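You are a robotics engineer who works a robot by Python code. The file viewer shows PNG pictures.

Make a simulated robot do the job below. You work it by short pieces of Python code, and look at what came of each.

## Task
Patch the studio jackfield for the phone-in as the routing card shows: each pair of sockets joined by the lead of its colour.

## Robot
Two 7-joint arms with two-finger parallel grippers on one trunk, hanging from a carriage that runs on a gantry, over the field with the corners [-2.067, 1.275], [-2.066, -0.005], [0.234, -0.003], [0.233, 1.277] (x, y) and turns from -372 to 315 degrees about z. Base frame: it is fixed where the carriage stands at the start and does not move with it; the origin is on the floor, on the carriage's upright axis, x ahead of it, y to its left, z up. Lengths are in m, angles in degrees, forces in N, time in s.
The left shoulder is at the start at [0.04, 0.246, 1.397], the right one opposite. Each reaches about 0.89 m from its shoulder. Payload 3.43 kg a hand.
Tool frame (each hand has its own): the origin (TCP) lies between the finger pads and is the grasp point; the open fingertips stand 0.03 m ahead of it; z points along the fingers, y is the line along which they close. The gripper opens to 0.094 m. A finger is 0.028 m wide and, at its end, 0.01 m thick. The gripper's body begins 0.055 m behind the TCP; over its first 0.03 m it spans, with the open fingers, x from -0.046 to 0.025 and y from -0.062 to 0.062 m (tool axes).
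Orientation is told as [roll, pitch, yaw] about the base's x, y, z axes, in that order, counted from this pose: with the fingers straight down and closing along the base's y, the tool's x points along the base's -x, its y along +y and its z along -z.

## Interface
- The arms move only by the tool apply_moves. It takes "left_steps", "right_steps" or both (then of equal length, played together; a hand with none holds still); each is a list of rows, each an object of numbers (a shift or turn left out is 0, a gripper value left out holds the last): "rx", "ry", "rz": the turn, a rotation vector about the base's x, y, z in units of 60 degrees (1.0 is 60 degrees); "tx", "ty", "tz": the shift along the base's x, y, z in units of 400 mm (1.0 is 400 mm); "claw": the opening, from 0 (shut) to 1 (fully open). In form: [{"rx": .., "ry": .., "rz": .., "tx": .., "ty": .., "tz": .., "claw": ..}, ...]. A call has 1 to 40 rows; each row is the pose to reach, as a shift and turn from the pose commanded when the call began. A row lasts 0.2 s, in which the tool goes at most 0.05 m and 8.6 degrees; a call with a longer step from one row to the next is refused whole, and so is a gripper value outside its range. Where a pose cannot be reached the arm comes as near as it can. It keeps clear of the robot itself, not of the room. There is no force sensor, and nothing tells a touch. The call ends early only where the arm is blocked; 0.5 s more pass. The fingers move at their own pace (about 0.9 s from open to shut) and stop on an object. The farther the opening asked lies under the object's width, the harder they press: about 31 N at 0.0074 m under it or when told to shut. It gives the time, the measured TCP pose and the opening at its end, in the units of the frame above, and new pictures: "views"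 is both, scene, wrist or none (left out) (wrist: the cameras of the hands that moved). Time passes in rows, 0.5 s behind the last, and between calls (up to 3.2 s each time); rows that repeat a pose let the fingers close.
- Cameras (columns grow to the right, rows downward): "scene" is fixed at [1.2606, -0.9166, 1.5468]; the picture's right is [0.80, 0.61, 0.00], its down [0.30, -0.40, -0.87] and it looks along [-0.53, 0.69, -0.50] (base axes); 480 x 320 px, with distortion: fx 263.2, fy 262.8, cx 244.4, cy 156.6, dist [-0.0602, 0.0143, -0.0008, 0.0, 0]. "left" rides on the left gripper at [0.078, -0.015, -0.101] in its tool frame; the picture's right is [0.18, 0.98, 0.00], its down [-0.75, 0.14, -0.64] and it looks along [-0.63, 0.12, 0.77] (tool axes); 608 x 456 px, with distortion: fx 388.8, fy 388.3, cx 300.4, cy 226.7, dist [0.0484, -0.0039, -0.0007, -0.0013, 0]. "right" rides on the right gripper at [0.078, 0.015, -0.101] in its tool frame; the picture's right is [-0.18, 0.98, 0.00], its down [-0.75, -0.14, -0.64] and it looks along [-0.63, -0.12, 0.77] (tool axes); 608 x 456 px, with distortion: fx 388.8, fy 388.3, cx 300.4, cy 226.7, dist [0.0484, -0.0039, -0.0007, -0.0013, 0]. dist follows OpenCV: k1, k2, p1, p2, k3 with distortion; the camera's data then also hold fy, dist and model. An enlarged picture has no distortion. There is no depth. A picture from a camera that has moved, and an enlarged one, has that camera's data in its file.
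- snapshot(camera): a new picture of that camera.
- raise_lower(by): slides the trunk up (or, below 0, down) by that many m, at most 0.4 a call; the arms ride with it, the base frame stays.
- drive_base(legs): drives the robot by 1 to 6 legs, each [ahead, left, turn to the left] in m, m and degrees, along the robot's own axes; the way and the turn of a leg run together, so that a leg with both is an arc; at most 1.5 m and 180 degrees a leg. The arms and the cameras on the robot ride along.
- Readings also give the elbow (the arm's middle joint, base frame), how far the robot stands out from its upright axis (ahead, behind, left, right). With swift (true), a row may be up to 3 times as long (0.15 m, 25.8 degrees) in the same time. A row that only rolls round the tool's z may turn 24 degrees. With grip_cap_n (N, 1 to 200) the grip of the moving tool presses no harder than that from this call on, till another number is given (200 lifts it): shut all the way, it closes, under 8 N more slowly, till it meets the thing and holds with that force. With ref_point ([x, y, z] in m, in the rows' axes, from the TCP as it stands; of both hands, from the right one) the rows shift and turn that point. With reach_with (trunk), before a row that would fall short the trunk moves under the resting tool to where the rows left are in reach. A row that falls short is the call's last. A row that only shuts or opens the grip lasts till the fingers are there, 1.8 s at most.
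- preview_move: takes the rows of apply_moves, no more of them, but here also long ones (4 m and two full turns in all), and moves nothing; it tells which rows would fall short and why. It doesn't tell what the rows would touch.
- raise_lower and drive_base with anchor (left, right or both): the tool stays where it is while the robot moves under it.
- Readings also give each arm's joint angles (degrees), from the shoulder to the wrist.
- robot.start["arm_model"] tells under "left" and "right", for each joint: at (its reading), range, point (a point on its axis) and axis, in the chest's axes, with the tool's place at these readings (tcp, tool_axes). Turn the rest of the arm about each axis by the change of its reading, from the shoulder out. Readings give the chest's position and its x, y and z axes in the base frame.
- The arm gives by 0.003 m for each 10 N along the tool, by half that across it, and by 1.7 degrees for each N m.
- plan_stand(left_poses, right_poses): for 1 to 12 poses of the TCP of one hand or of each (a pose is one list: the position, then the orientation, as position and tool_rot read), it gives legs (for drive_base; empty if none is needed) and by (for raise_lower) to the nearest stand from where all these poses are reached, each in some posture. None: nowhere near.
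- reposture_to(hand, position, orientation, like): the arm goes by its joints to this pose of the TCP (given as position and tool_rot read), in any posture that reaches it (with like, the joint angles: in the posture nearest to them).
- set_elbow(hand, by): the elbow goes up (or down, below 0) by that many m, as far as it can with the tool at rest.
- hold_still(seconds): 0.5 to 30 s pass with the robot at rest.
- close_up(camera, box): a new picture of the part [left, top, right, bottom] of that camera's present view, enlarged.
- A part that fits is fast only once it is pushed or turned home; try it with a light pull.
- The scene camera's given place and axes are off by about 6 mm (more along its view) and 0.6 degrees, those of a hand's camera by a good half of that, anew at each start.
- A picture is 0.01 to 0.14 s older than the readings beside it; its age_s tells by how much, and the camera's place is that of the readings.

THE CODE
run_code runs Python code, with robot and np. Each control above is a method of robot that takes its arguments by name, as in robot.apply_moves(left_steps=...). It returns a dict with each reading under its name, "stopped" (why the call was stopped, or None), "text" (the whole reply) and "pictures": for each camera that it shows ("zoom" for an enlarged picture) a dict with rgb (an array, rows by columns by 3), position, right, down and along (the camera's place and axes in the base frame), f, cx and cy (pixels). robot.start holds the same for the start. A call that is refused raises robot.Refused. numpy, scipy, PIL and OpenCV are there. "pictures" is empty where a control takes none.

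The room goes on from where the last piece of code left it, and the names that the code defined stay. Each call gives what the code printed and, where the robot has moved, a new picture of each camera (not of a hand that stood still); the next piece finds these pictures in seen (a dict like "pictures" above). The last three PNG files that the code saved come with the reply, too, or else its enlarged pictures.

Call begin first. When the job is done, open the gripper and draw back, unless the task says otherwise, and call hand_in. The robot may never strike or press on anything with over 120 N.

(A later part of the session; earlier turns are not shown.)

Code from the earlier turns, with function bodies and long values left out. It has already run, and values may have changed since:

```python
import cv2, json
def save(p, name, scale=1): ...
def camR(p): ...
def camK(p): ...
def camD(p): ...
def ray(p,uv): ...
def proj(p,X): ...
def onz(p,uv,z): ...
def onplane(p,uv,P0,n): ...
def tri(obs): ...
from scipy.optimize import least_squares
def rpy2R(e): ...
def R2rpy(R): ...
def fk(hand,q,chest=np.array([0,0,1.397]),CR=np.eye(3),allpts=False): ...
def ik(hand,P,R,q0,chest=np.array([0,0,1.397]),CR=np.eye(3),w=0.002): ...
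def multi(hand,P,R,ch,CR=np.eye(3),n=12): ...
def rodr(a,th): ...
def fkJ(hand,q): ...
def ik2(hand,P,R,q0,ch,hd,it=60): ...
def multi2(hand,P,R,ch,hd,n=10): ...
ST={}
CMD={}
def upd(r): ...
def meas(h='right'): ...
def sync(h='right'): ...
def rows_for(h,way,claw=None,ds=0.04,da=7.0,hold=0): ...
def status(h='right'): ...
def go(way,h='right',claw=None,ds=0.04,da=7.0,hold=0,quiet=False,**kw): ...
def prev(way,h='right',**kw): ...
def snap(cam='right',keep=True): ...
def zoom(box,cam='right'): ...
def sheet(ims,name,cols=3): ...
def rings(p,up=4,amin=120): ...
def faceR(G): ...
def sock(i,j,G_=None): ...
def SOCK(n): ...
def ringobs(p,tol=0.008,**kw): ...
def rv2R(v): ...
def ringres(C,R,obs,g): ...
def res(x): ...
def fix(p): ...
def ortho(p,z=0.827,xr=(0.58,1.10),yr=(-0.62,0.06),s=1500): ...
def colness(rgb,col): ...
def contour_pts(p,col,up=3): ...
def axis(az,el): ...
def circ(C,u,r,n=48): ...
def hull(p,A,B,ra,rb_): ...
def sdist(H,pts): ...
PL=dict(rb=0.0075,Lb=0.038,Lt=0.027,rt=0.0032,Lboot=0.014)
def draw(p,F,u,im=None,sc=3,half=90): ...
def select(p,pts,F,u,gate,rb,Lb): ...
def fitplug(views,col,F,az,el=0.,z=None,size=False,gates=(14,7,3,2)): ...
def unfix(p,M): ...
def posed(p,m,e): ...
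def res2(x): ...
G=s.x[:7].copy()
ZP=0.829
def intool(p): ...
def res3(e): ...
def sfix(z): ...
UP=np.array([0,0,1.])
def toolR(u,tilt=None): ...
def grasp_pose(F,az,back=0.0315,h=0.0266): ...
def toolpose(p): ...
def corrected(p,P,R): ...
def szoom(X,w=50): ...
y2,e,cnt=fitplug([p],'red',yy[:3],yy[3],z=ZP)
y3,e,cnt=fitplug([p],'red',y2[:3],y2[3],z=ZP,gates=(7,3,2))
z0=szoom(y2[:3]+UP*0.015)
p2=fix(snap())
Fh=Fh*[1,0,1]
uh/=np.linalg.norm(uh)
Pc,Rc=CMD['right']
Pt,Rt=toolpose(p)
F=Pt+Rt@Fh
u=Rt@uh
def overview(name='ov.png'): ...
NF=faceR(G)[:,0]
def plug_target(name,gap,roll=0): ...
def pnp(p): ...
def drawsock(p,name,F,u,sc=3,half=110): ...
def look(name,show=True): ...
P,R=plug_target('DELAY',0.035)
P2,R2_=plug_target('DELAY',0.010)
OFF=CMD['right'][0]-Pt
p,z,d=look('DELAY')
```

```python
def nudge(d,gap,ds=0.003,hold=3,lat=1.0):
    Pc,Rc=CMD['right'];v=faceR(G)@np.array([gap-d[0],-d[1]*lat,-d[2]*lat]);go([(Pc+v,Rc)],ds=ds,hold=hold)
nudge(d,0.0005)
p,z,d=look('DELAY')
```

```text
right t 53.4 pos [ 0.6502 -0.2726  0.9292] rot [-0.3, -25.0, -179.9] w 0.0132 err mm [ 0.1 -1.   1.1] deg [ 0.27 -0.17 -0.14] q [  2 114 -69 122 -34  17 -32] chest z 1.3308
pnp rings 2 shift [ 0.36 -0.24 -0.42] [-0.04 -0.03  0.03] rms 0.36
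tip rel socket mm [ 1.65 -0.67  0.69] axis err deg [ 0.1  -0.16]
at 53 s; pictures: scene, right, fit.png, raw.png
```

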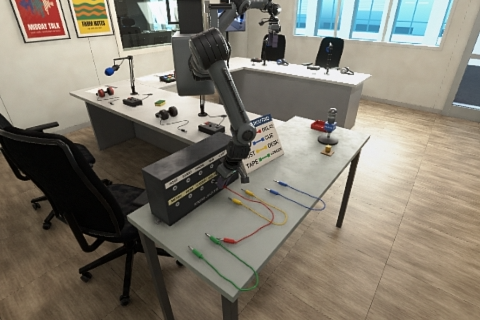

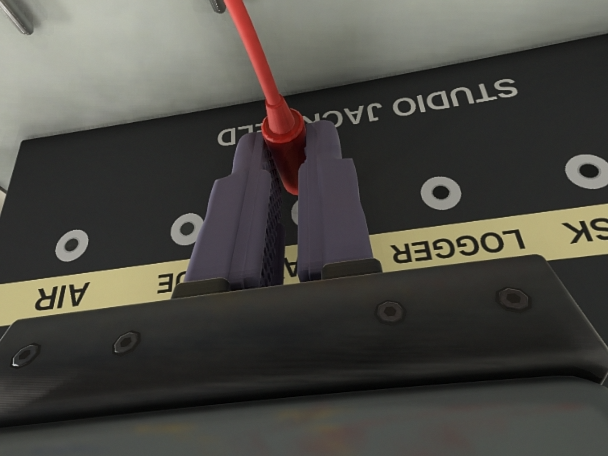

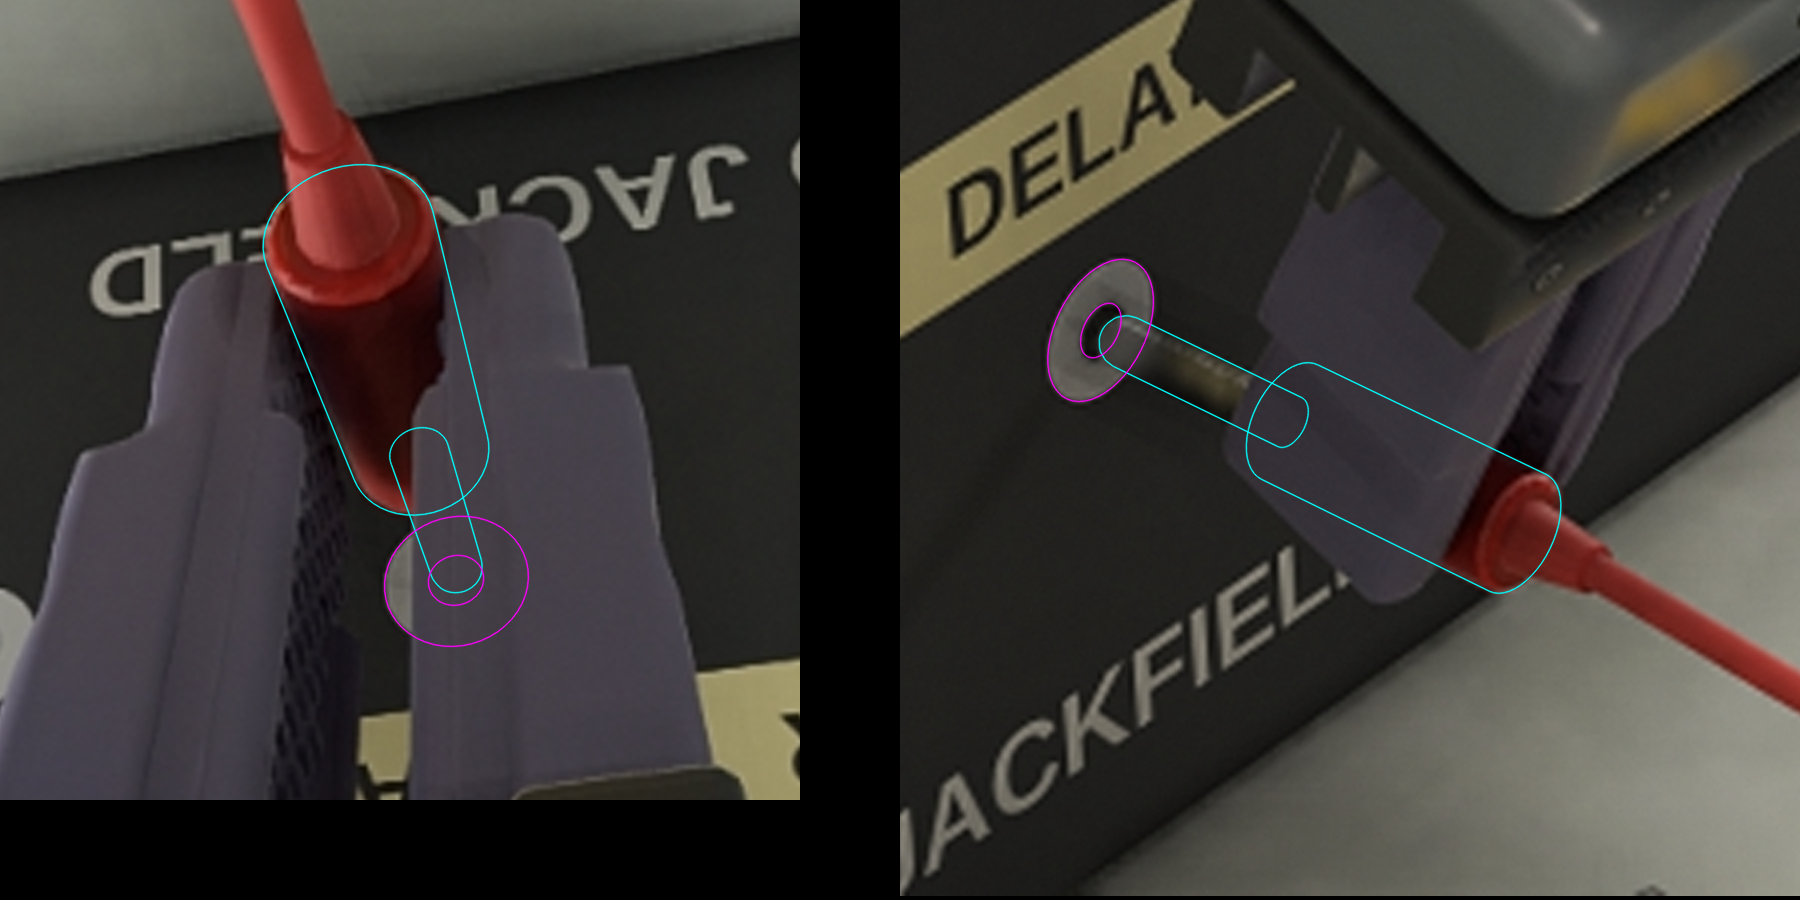

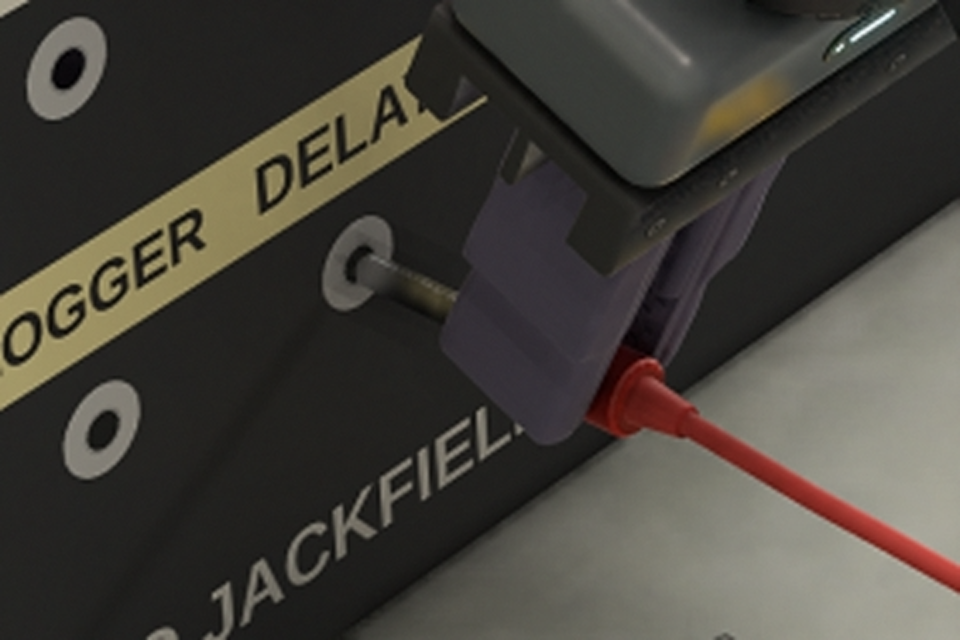

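```python
nudge(d,-0.008,ds=0.002,lat=0.6)
p,z,d=look('DELAY')
```

```text
right t 55.1 pos [ 0.6428 -0.2698  0.9285] rot [-0.3, -25.1, -179.9] w 0.0132 err mm [2.3 1.5 0.8] deg [ 0.27 -0.07 -0.14] q [  2 114 -70 123 -33  15 -32] chest z 1.3308
pnp rings 3 shift [-0.15  0.94 -0.44] [-0.02  0.   -0.03] rms 0.38
tip rel socket mm [-7.52  0.59 -0.41] axis err deg [ 0.07 -0.05]
at 55 s; pictures: scene, right, fit.png, raw.png
```

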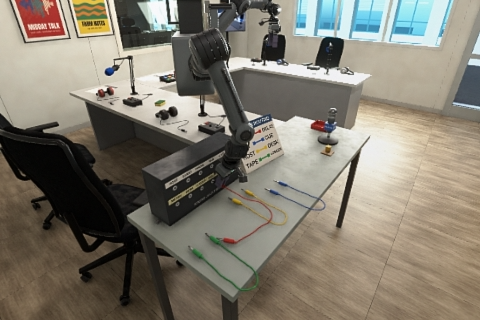

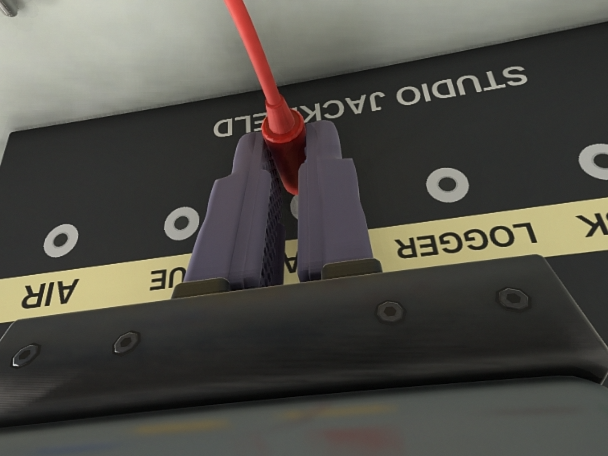

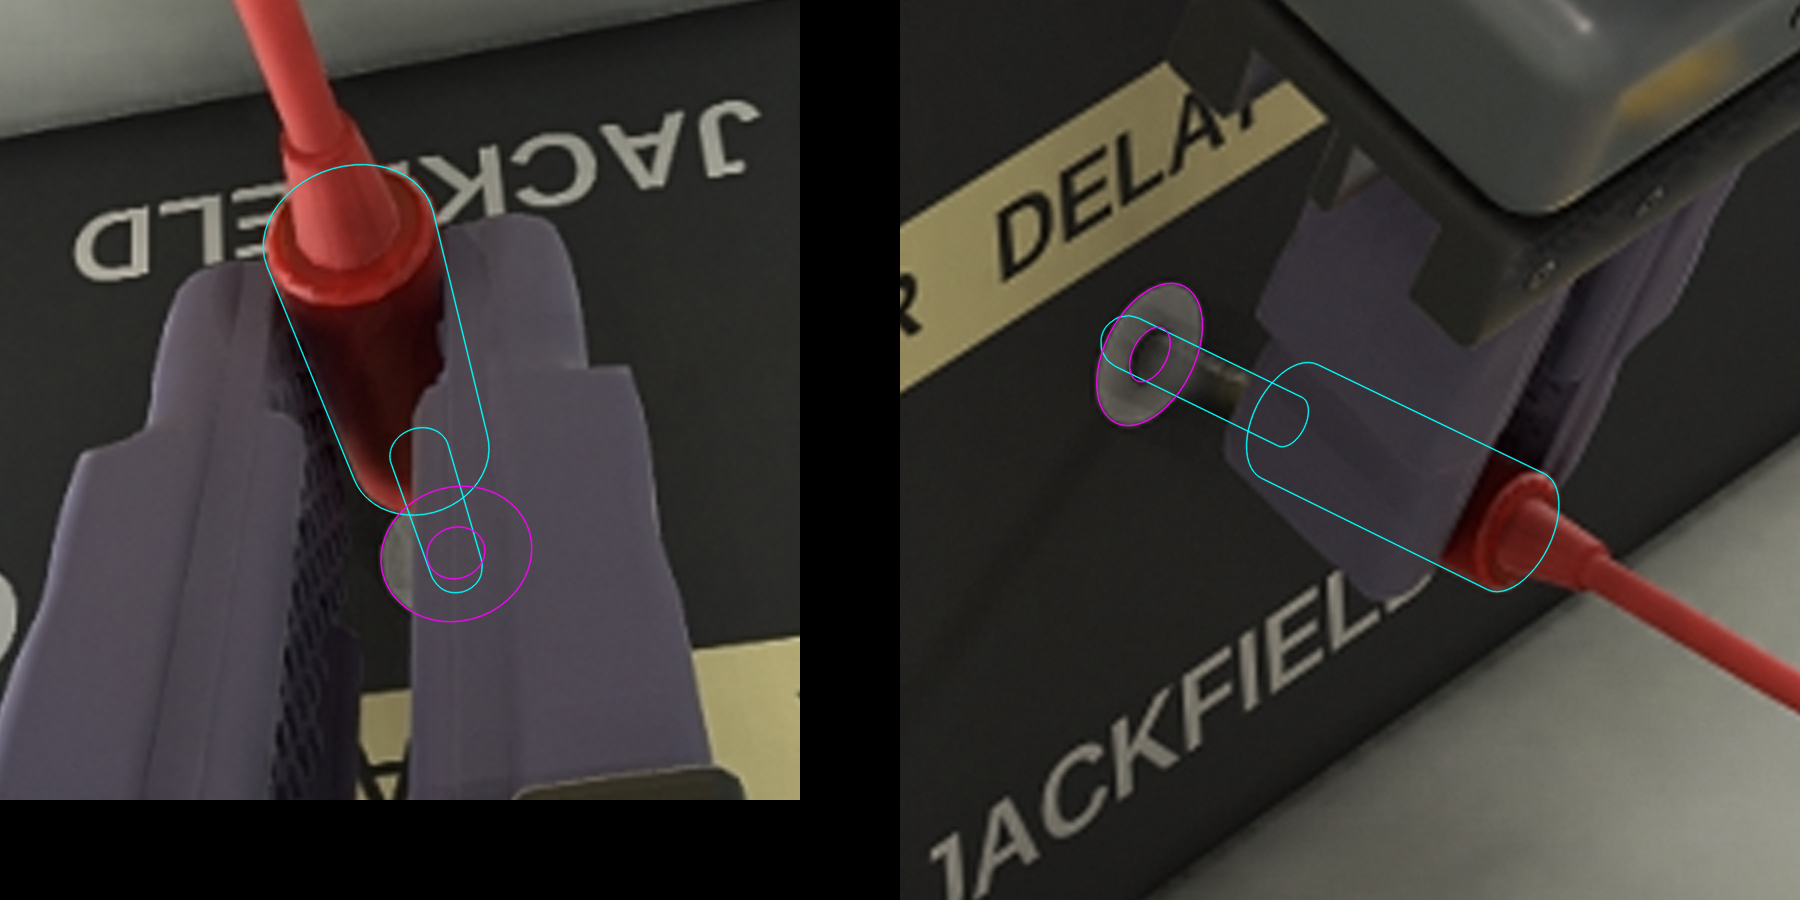

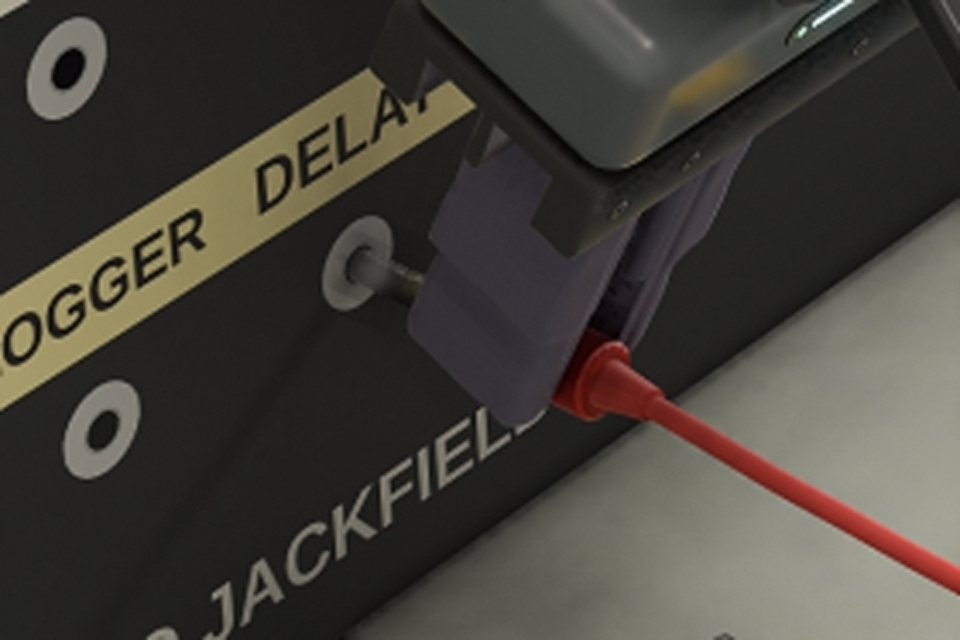

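```python
depth_cmd=-d[0]
def push(to,name,ds=0.002,show=False):
    global depth_cmd
    Pc,Rc=CMD['right'];go([(Pc-NF*(to-depth_cmd),Rc)],ds=ds,hold=2);depth_cmd=to
    p,z,d=look(name,show);print('   commanded depth',round(to*1000,1),'lag mm',round((to+d[0])*1000,2));return p,z,d
for to in (0.016,0.024,0.028):
    p,z,d=push(to,'DELAY',show=to>0.027)
    if to+d[0]>0.004: break
```

```text
right t 56.6 pos [ 0.6358 -0.2703  0.9289] rot [-0.3, -24.9, -179.9] w 0.0132 err mm [3.8 1.  1.2] deg [ 0.27 -0.27 -0.14] q [  2 115 -71 124 -32  14 -32] chest z 1.3308
pnp rings 3 shift [-0.29  0.31 -0.49] [ 0.05 -0.01  0.02] rms 0.29
tip rel socket mm [-14.96   0.47  -0.26] axis err deg [ 0.15 -0.25]
   commanded depth 16.0 lag mm 1.04
right t 57.9 pos [ 0.6306 -0.2704  0.9288] rot [-0.2, -24.4, -179.8] w 0.0132 err mm [6.6 0.9 1.1] deg [ 0.18 -0.77  0.  ] q [  2 115 -72 125 -31  13 -32] chest z 1.3303
pnp rings 3 shift [-0.09 -0.35  1.06] [0.02 0.05 0.04] rms 0.36
tip rel socket mm [-18.95   0.45  -0.23] axis err deg [ 0.06 -0.72]
   commanded depth 24.0 lag mm 5.05
at 58 s; pictures: scene, right, 098_zoom.png, 101_zoom.png
```

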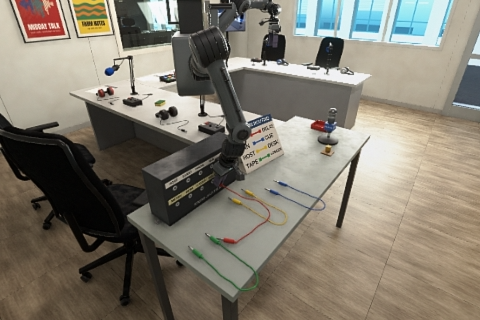

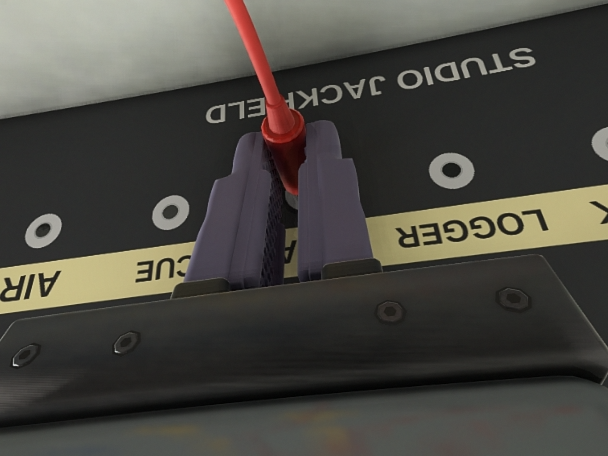

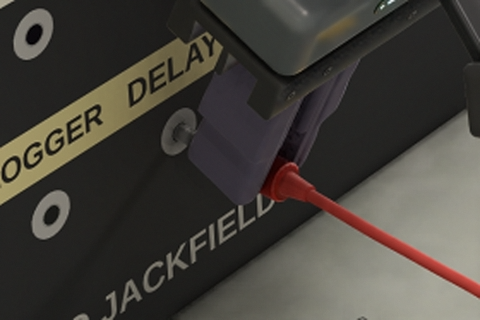

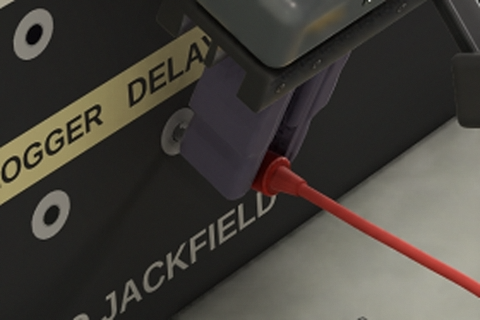

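```python
p,z,d=push(0.027,'DELAY',ds=0.001,show=True)
save(szoom(SOCK('DELAY')+[0.04,0,0.06],90),'raw.png',2)
```

```text
right t 59.0 pos [ 0.6294 -0.2701  0.9284] rot [-0.3, -24.0, -179.8] w 0.0132 err mm [8.4 1.2 0.7] deg [ 0.28 -1.17 -0.04] q [  2 115 -72 126 -31  12 -32] chest z 1.3303
pnp rings 3 shift [-0.01  1.02 -0.44] [ 0.02 -0.   -0.07] rms 0.32
tip rel socket mm [-19.59   0.42  -0.24] axis err deg [ 0.06 -1.09]
   commanded depth 27.0 lag mm 7.41
at 59 s; pictures: scene, fit.png, raw.png
```

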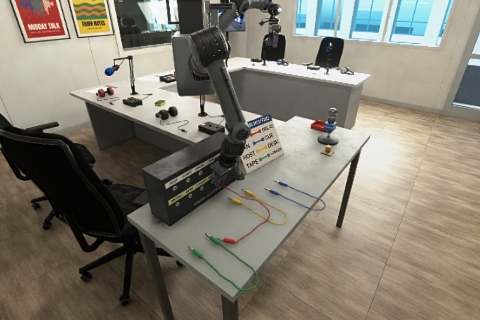

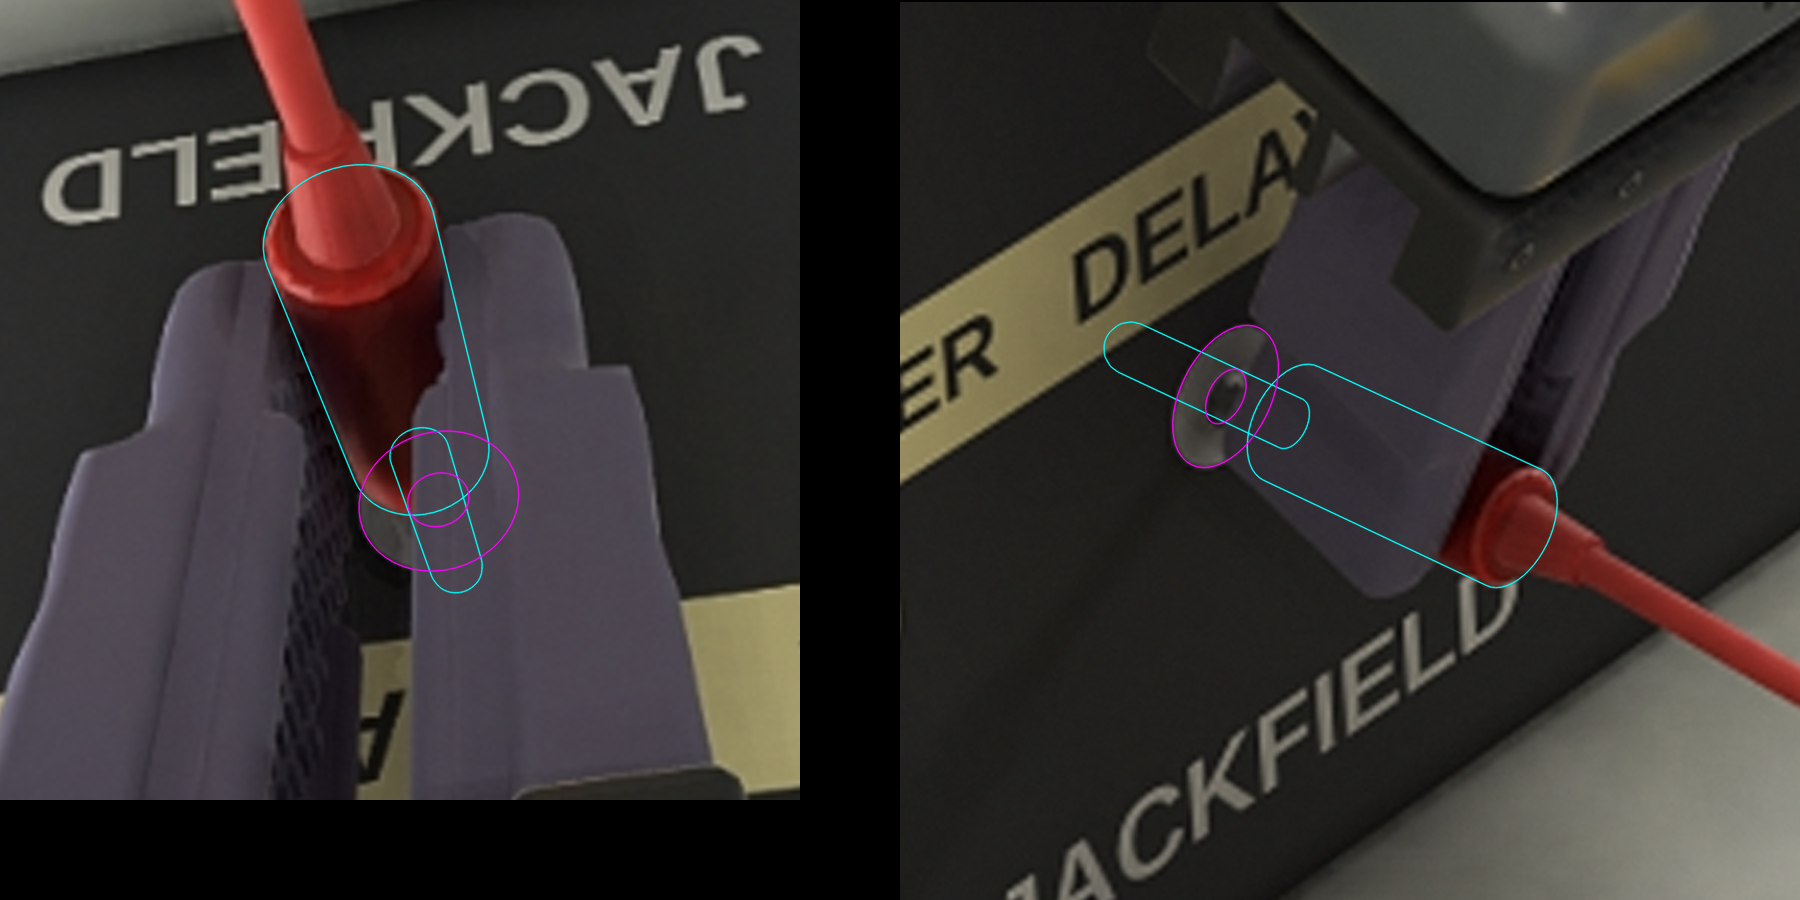

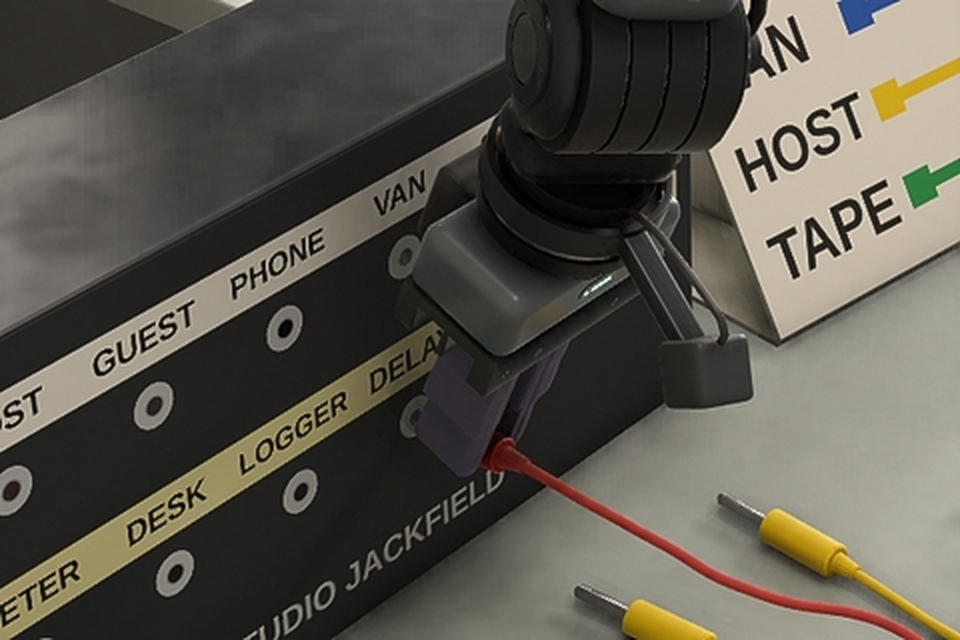

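```python
def rot_about(pt,rv,hold=2,da=0.6):
    Pc,Rc=CMD['right'];Rm=rv2R(np.radians(rv));Pm,_=meas();go([(Pc+(Rm@(Pm-pt)-(Pm-pt)),Rm@Rc)],da=da,hold=hold)
def fkmeas():
    CRm=np.array(ST['chest axes']).T;return fk('right',np.array(ST['right_joint angles']),np.array(ST['chest position']),CRm)
Pf,Rf=fkmeas();print('fk',Pf,R2rpy(Rf),'cmd',CMD['right'][0],R2rpy(CMD['right'][1]))
rot_about(SOCK('DELAY')-NF*0.008,[0,1.3,0])
p,z,d=look('DELAY',False)
```

```text
fk [ 0.6287 -0.2711  0.9296] [  -0.2767  -24.1114 -179.8381] cmd [ 0.621  -0.2713  0.9277] [   0.      -25.167  -179.8883]
right t 60.1 pos [ 0.6298 -0.2699  0.9273] rot [0.0, -25.1, -179.9] w 0.0132 err mm [8.2 1.4 0.7] deg [-0.   -1.37 -0.01] q [  2 114 -71 125 -32  13 -32] chest z 1.3303
pnp rings 3 shift [0.2 0.3 0.4] [0.04 0.01 0.03] rms 0.35
tip rel socket mm [-19.91   0.44  -0.18] axis err deg [-0.03  0.03]
at 60 s; pictures: scene, 110_zoom.png
```

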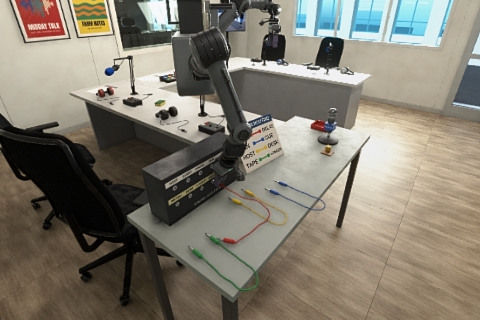

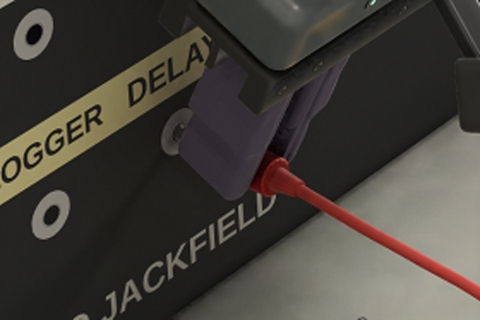

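```python
def step(to,name,dpitch=0,ds=0.001,show=False):
    global depth_cmd
    Pc,Rc=CMD['right'];Pm,_=meas();Rm=rv2R(np.radians([0,dpitch,0]));pt=SOCK(name)-NF*0.008
    go([(Pc-NF*(to-depth_cmd)+(Rm@(Pm-pt)-(Pm-pt)),Rm@Rc)],ds=ds,hold=2);depth_cmd=to
    p,z,d=look(name,show);print('   commanded depth',round(to*1000,1),'lag mm',round((to+d[0])*1000,2));return p,z,d
p,z,d=step(0.023,'DELAY',-0.7)
p,z,d=step(0.020,'DELAY',-0.6)
p,z,d=step(0.018,'DELAY')
p,z,d=step(0.016,'DELAY',show=True)
```

```text
right t 61.4 pos [ 0.6298 -0.2701  0.9271] rot [-0.1, -25.3, -179.9] w 0.0132 err mm [ 4.5  1.2 -0.1] deg [ 0.09 -0.47 -0.05] q [  2 114 -71 125 -32  14 -32] chest z 1.3303
pnp rings 3 shift [-0.46 -0.76  0.03] [-0.04 -0.   -0.06] rms 0.39
tip rel socket mm [-19.9    0.43  -0.19] axis err deg [0.01 0.12]
   commanded depth 23.0 lag mm 3.1
right t 62.5 pos [ 0.6298 -0.2703  0.9272] rot [-0.2, -25.3, -180.0] w 0.0132 err mm [ 1.8  1.  -0.5] deg [ 0.18  0.13 -0.2 ] q [  2 115 -71 124 -32  14 -32] chest z 1.3317
pnp rings 3 shift [ 0.11 -0.06 -0.3 ] [ 0.09 -0.01  0.09] rms 0.3
tip rel socket mm [-20.01   0.38  -0.24] axis err deg [0.24 0.13]
   commanded depth 20.0 lag mm -0.01
right t 63.4 pos [ 0.6299 -0.2702  0.9269] rot [-0.2, -25.5, -179.8] w 0.0132 err mm [-0.1  1.1 -0.8] deg [0.18 0.33 0.  ] q [  2 114 -71 124 -32  14 -32] chest z 1.3312
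pnp rings 3 shift [ 0.22 -0.4   0.16] [ 0.09 -0.01  0.  ] rms 0.35
tip rel socket mm [-19.9    0.39  -0.2 ] axis err deg [0.11 0.32]
   commanded depth 18.0 lag mm -1.9
right t 64.3 pos [ 0.6301 -0.2699  0.9286] rot [-0.2, -25.8, -179.9] w 0.0132 err mm [-1.9  1.4  0.9] deg [ 0.18  0.63 -0.1 ] q [  2 114 -71 124 -33  14 -32] chest z 1.3312
pnp rings 3 shift [-0.26 -0.05  1.72] [0.06 0.04 0.02] rms 0.36
tip rel socket mm [-19.89   0.38  -0.19] axis err deg [0.14 0.6 ]
   commanded depth 16.0 lag mm -3.89
at 64 s; pictures: scene, fit.png, raw.png
```

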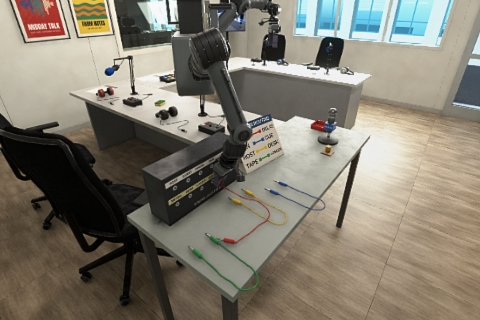

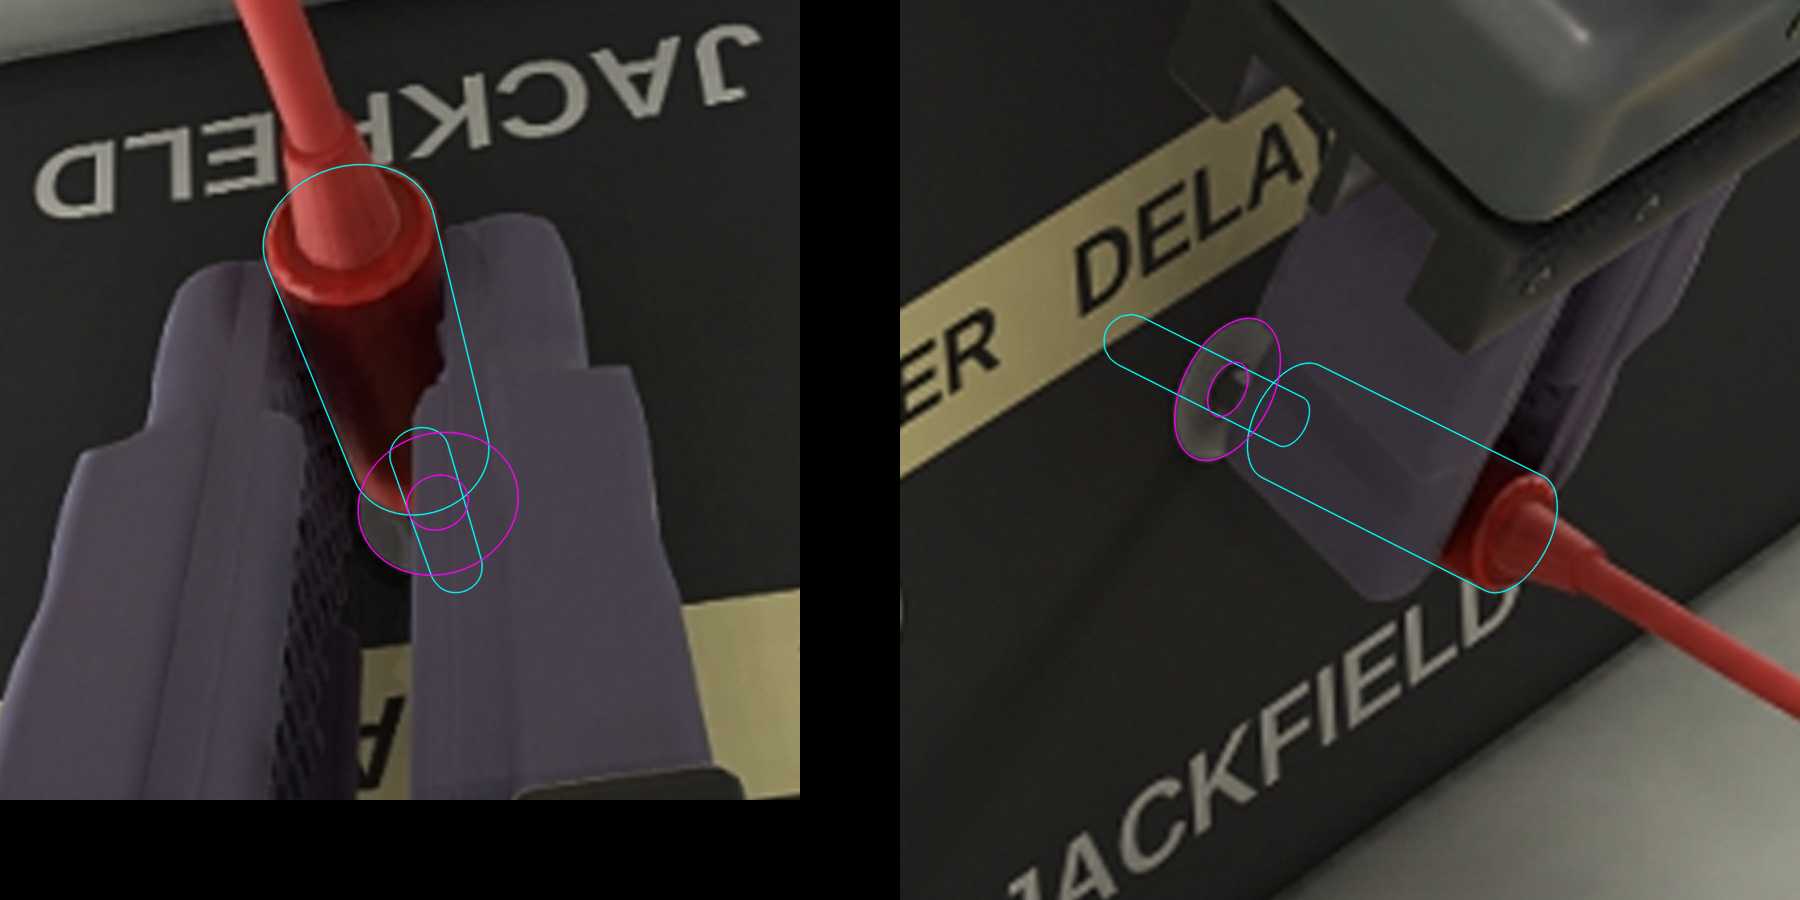

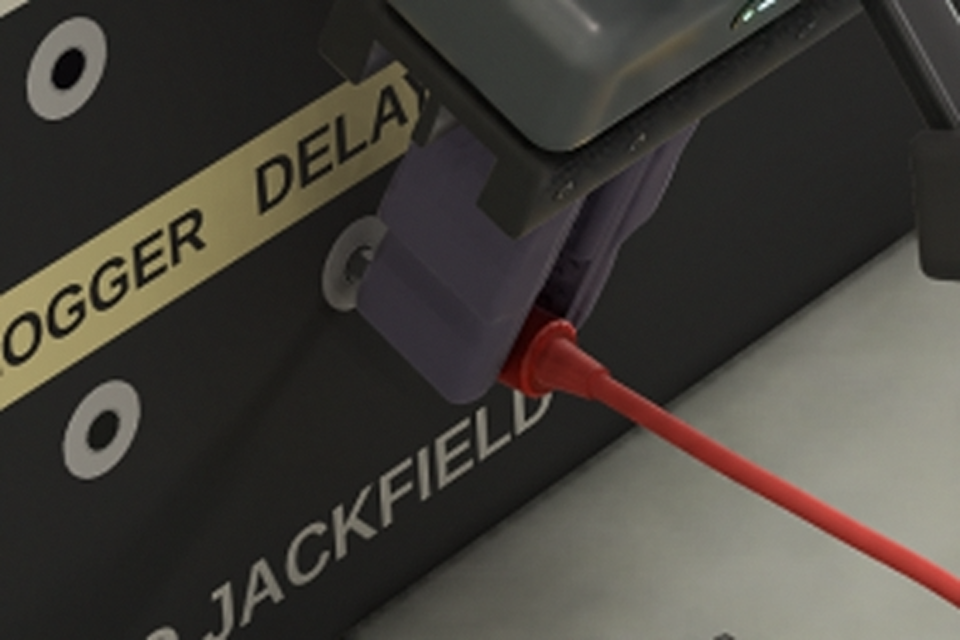

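```python
def slip(p,col):
    """shift of the plug along its axis in the hand (mm, negative: pushed back)"""
    q=intool(p);pts=contour_pts(p,col);s_=0.
    for gate in (8,4,2):
        F=Fh+uh*s_;sel=select(q,pts,F,uh,gate,PL['rb'],PL['Lb'])
        if len(sel)<10: return np.nan
        o=least_squares(lambda x:sdist(hull(q,Fh+uh*x[0],Fh+uh*(x[0]-PL['Lb']),PL['rb'],PL['rb']),sel),[s_],x_scale=1e-3,loss='cauchy',f_scale=gate/3);s_=o.x[0]
    return s_*1000
print('slip',slip(p,'red'),slip(p2,'red'))
p,z,d=step(0.027,'DELAY',1.1,ds=0.002);print('slip',slip(p,'red'))
p,z,d=step(0.030,'DELAY',0.5);print('slip',slip(p,'red'))
```

```text
slip -0.5052464337707023 -0.5113587097992238
right t 66.0 pos [ 0.6297 -0.27    0.928 ] rot [0.0, -25.1, -179.8] w 0.0132 err mm [8.2 1.3 1.3] deg [ 0.   -1.17  0.09] q [  2 115 -71 125 -32  13 -32] chest z 1.3306
pnp rings 3 shift [-0.55 -0.92  0.68] [-0.06  0.03 -0.03] rms 0.4
tip rel socket mm [-19.88   0.39  -0.23] axis err deg [ 0.06 -0.2 ]
   commanded depth 27.0 lag mm 7.12
slip -0.5474186443427862
right t 67.1 pos [ 0.6272 -0.2706  0.9281] rot [-0.1, -25.6, -179.9] w 0.0132 err mm [8.5 0.7 1.8] deg [ 0.09 -1.17 -0.06] q [  2 114 -71 125 -32  13 -32] chest z 1.3306
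pnp rings 3 shift [ 1.68 -0.26  1.23] [ 0.12 -0.05  0.01] rms 0.5
tip rel socket mm [-23.15   0.35  -0.12] axis err deg [0.05 0.39]
   commanded depth 30.0 lag mm 6.85
slip -0.34697224125194914
at 67 s; pictures: scene, right, 127_zoom.png, 130_zoom.png
```

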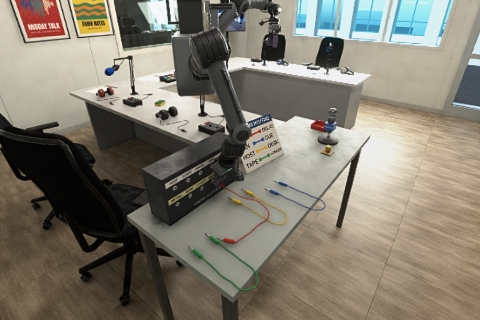

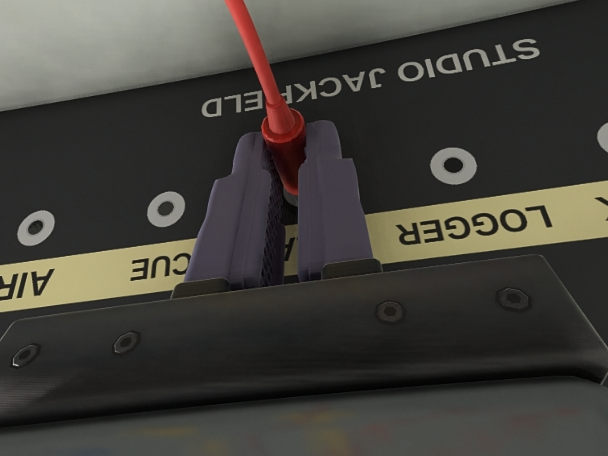

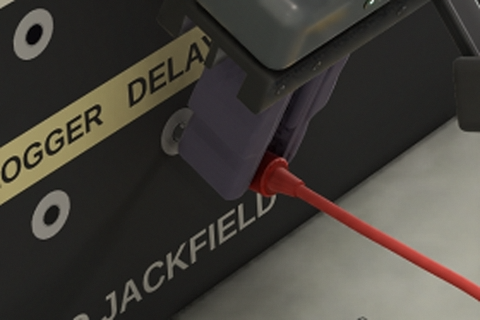

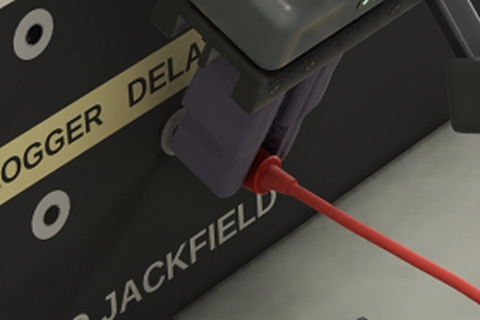

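```python
p,z,d=step(0.034,'DELAY',-0.3);print('slip',slip(p,'red'))
p,z,d=step(0.037,'DELAY',0.0);print('slip',slip(p,'red'))
p,z,d=step(0.040,'DELAY',0.3,show=True);print('slip',slip(p,'red'))
```

```text
right t 68.6 pos [ 0.6227 -0.2707  0.9282] rot [-0.2, -25.4, -179.9] w 0.0132 err mm [8.1 0.6 1.6] deg [ 0.18 -1.07 -0.1 ] q [  2 115 -72 126 -32  13 -32] chest z 1.3306
pnp rings 3 shift [ 0.29 -0.03  0.26] [-0.02  0.03  0.01] rms 0.32
tip rel socket mm [-27.16   0.33  -0.15] axis err deg [0.07 0.28]
   commanded depth 34.0 lag mm 6.84
slip -0.37831622087378364
right t 69.7 pos [ 0.6197 -0.271   0.9273] rot [-0.1, -25.6, -179.8] w 0.0132 err mm [8.1 0.3 0.7] deg [ 0.09 -0.87  0.04] q [  2 114 -72 126 -31  12 -32] chest z 1.3306
pnp rings 3 shift [ 0.78 -0.13 -0.41] [ 0.03 -0.02 -0.01] rms 0.4
tip rel socket mm [-30.22   0.34  -0.1 ] axis err deg [0.02 0.43]
   commanded depth 37.0 lag mm 6.78
slip -0.5881264160620072
right t 70.8 pos [ 0.6195 -0.271   0.9276] rot [0.0, -25.1, -179.9] w 0.0132 err mm [10.8  0.3  1.2] deg [-0.   -1.67 -0.01] q [  2 115 -72 126 -31  12 -32] chest z 1.3306
pnp rings 3 shift [-1.18 -0.86  0.98] [ 0.04 -0.    0.05] rms 0.49
tip rel socket mm [-30.32   0.37  -0.3 ] axis err deg [ 0.05 -0.07]
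   commanded depth 40.0 lag mm 9.68
slip -0.5857387499273079
at 71 s; pictures: scene, right, fit.png, raw.png
```

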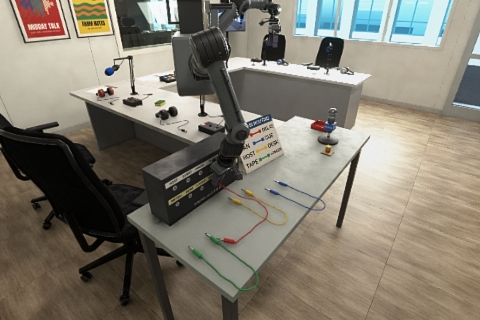

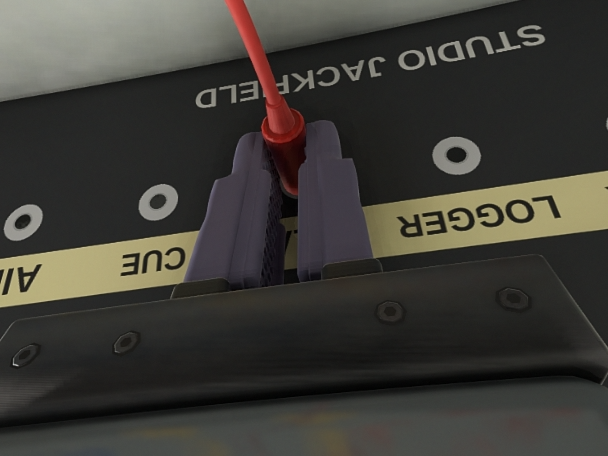

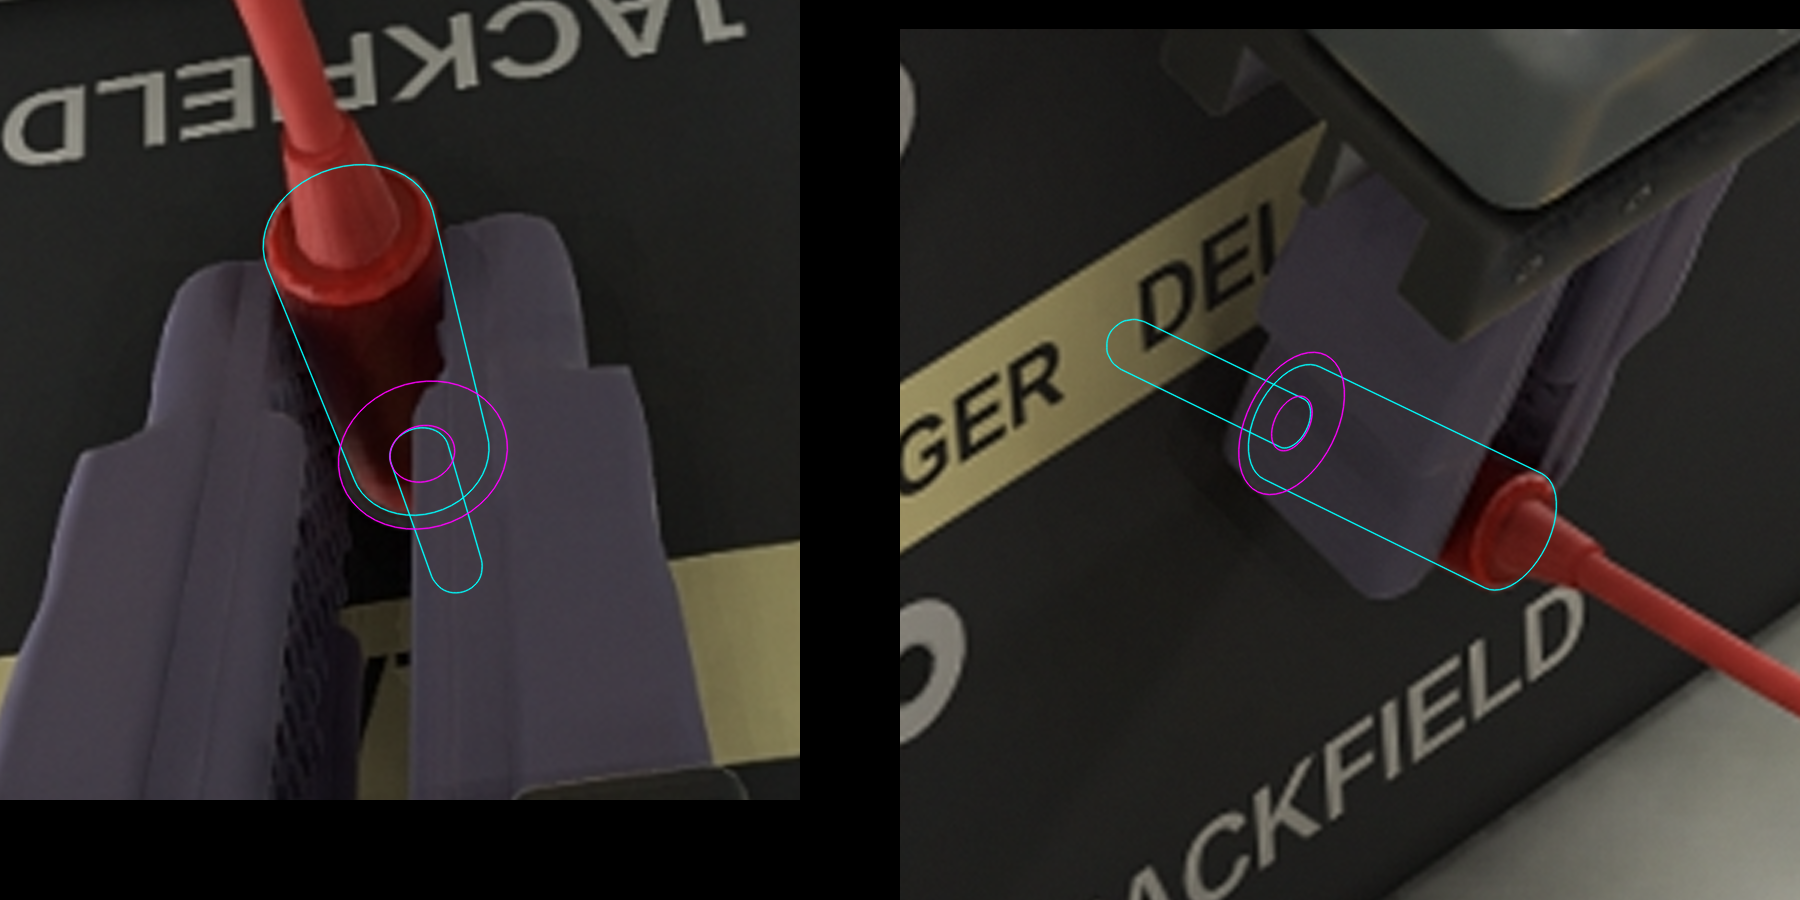

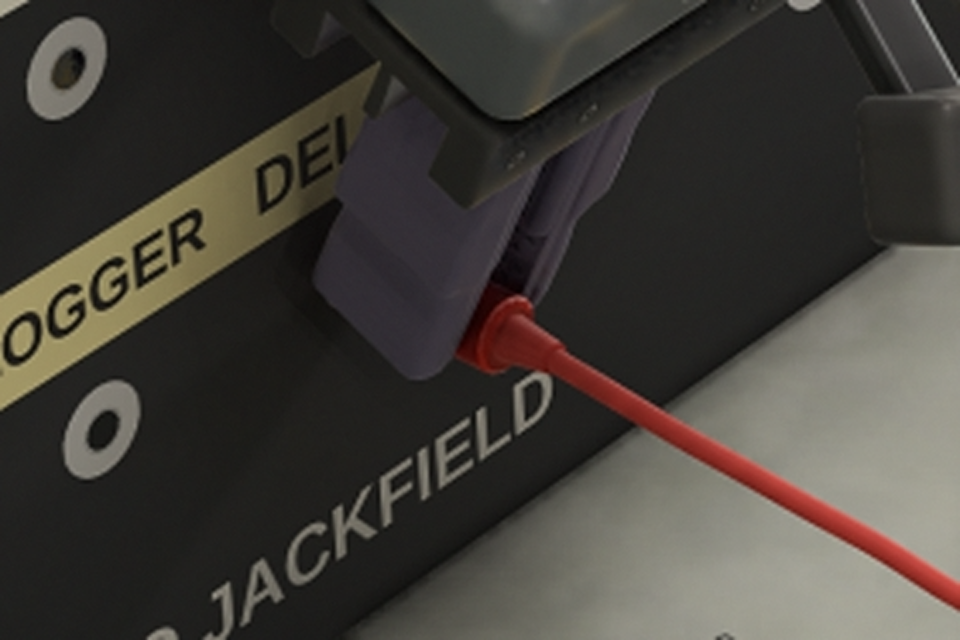

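```python
p,z,d=step(0.0275,'DELAY',-1.6,ds=0.003)
p,z,d=step(0.0305,'DELAY',0,ds=0.003)
def release(back=0.07):
    go([CMD['right']],claw=0.33,hold=3,quiet=True)
    Pc,Rc=CMD['right'];go([(Pc-Rc[:,2]*0.03,Rc),(Pc-Rc[:,2]*back+NF*0.03,Rc)],ds=0.012,hold=2)
release()
def check(name,col):
    z=szoom(SOCK(name)+NF*0.02,40);F=SOCK(name);u=-NF
    pts=contour_pts(z,col);s_=0.
    for gate in (10,5,2):
        sel=select(z,pts,F+u*s_,u,gate,PL['rb'],PL['Lb'])
        o=least_squares(lambda x:sdist(hull(z,F+u*x[0],F+u*(x[0]-PL['Lb']),PL['rb'],PL['rb']),sel),[s_],x_scale=1e-3,loss='cauchy',f_scale=gate/3);s_=o.x[0]
    print(name,'shoulder stands off the face by mm',round(-s_*1000,2),len(sel));return z
z=check('DELAY','red');save(z,'raw.png',2);overview()
```

```text
right t 72.1 pos [ 0.6196 -0.2714  0.9276] rot [-0.3, -25.3, 180.0] w 0.0132 err mm [-0.9 -0.1  0.2] deg [ 0.27  0.13 -0.24] q [  2 115 -72 126 -31  13 -32] chest z 1.3305
pnp rings 3 shift [ 0.48 -0.44 -0.05] [ 0.03 -0.04  0.02] rms 0.4
tip rel socket mm [-30.28   0.37  -0.21] axis err deg [0.29 0.12]
   commanded depth 27.5 lag mm -2.78
right t 72.8 pos [ 0.6186 -0.2707  0.9285] rot [-0.3, -25.0, 180.0] w 0.0132 err mm [1.1 0.6 1.1] deg [ 0.27 -0.17 -0.24] q [  2 115 -73 126 -30  12 -32] chest z 1.3304
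pnp rings 3 shift [ 1.23 -0.44 -0.54] [ 0.01 -0.02  0.01] rms 0.4
tip rel socket mm [-30.2    0.37  -0.25] axis err deg [ 0.22 -0.26]
   commanded depth 30.5 lag mm 0.3
right t 76.5 pos [ 0.6793 -0.2714  0.993 ] rot [-0.1, -25.0, -179.6] w 0.0313 err mm [ 2.  -0.2  2.2] deg [ 0.09 -0.17  0.25] q [  3 124 -65 124 -37  25 -32] chest z 1.3305
DELAY shoulder stands off the face by mm 0.29 323
at 77 s; pictures: scene, right, raw.png, ov.png
```

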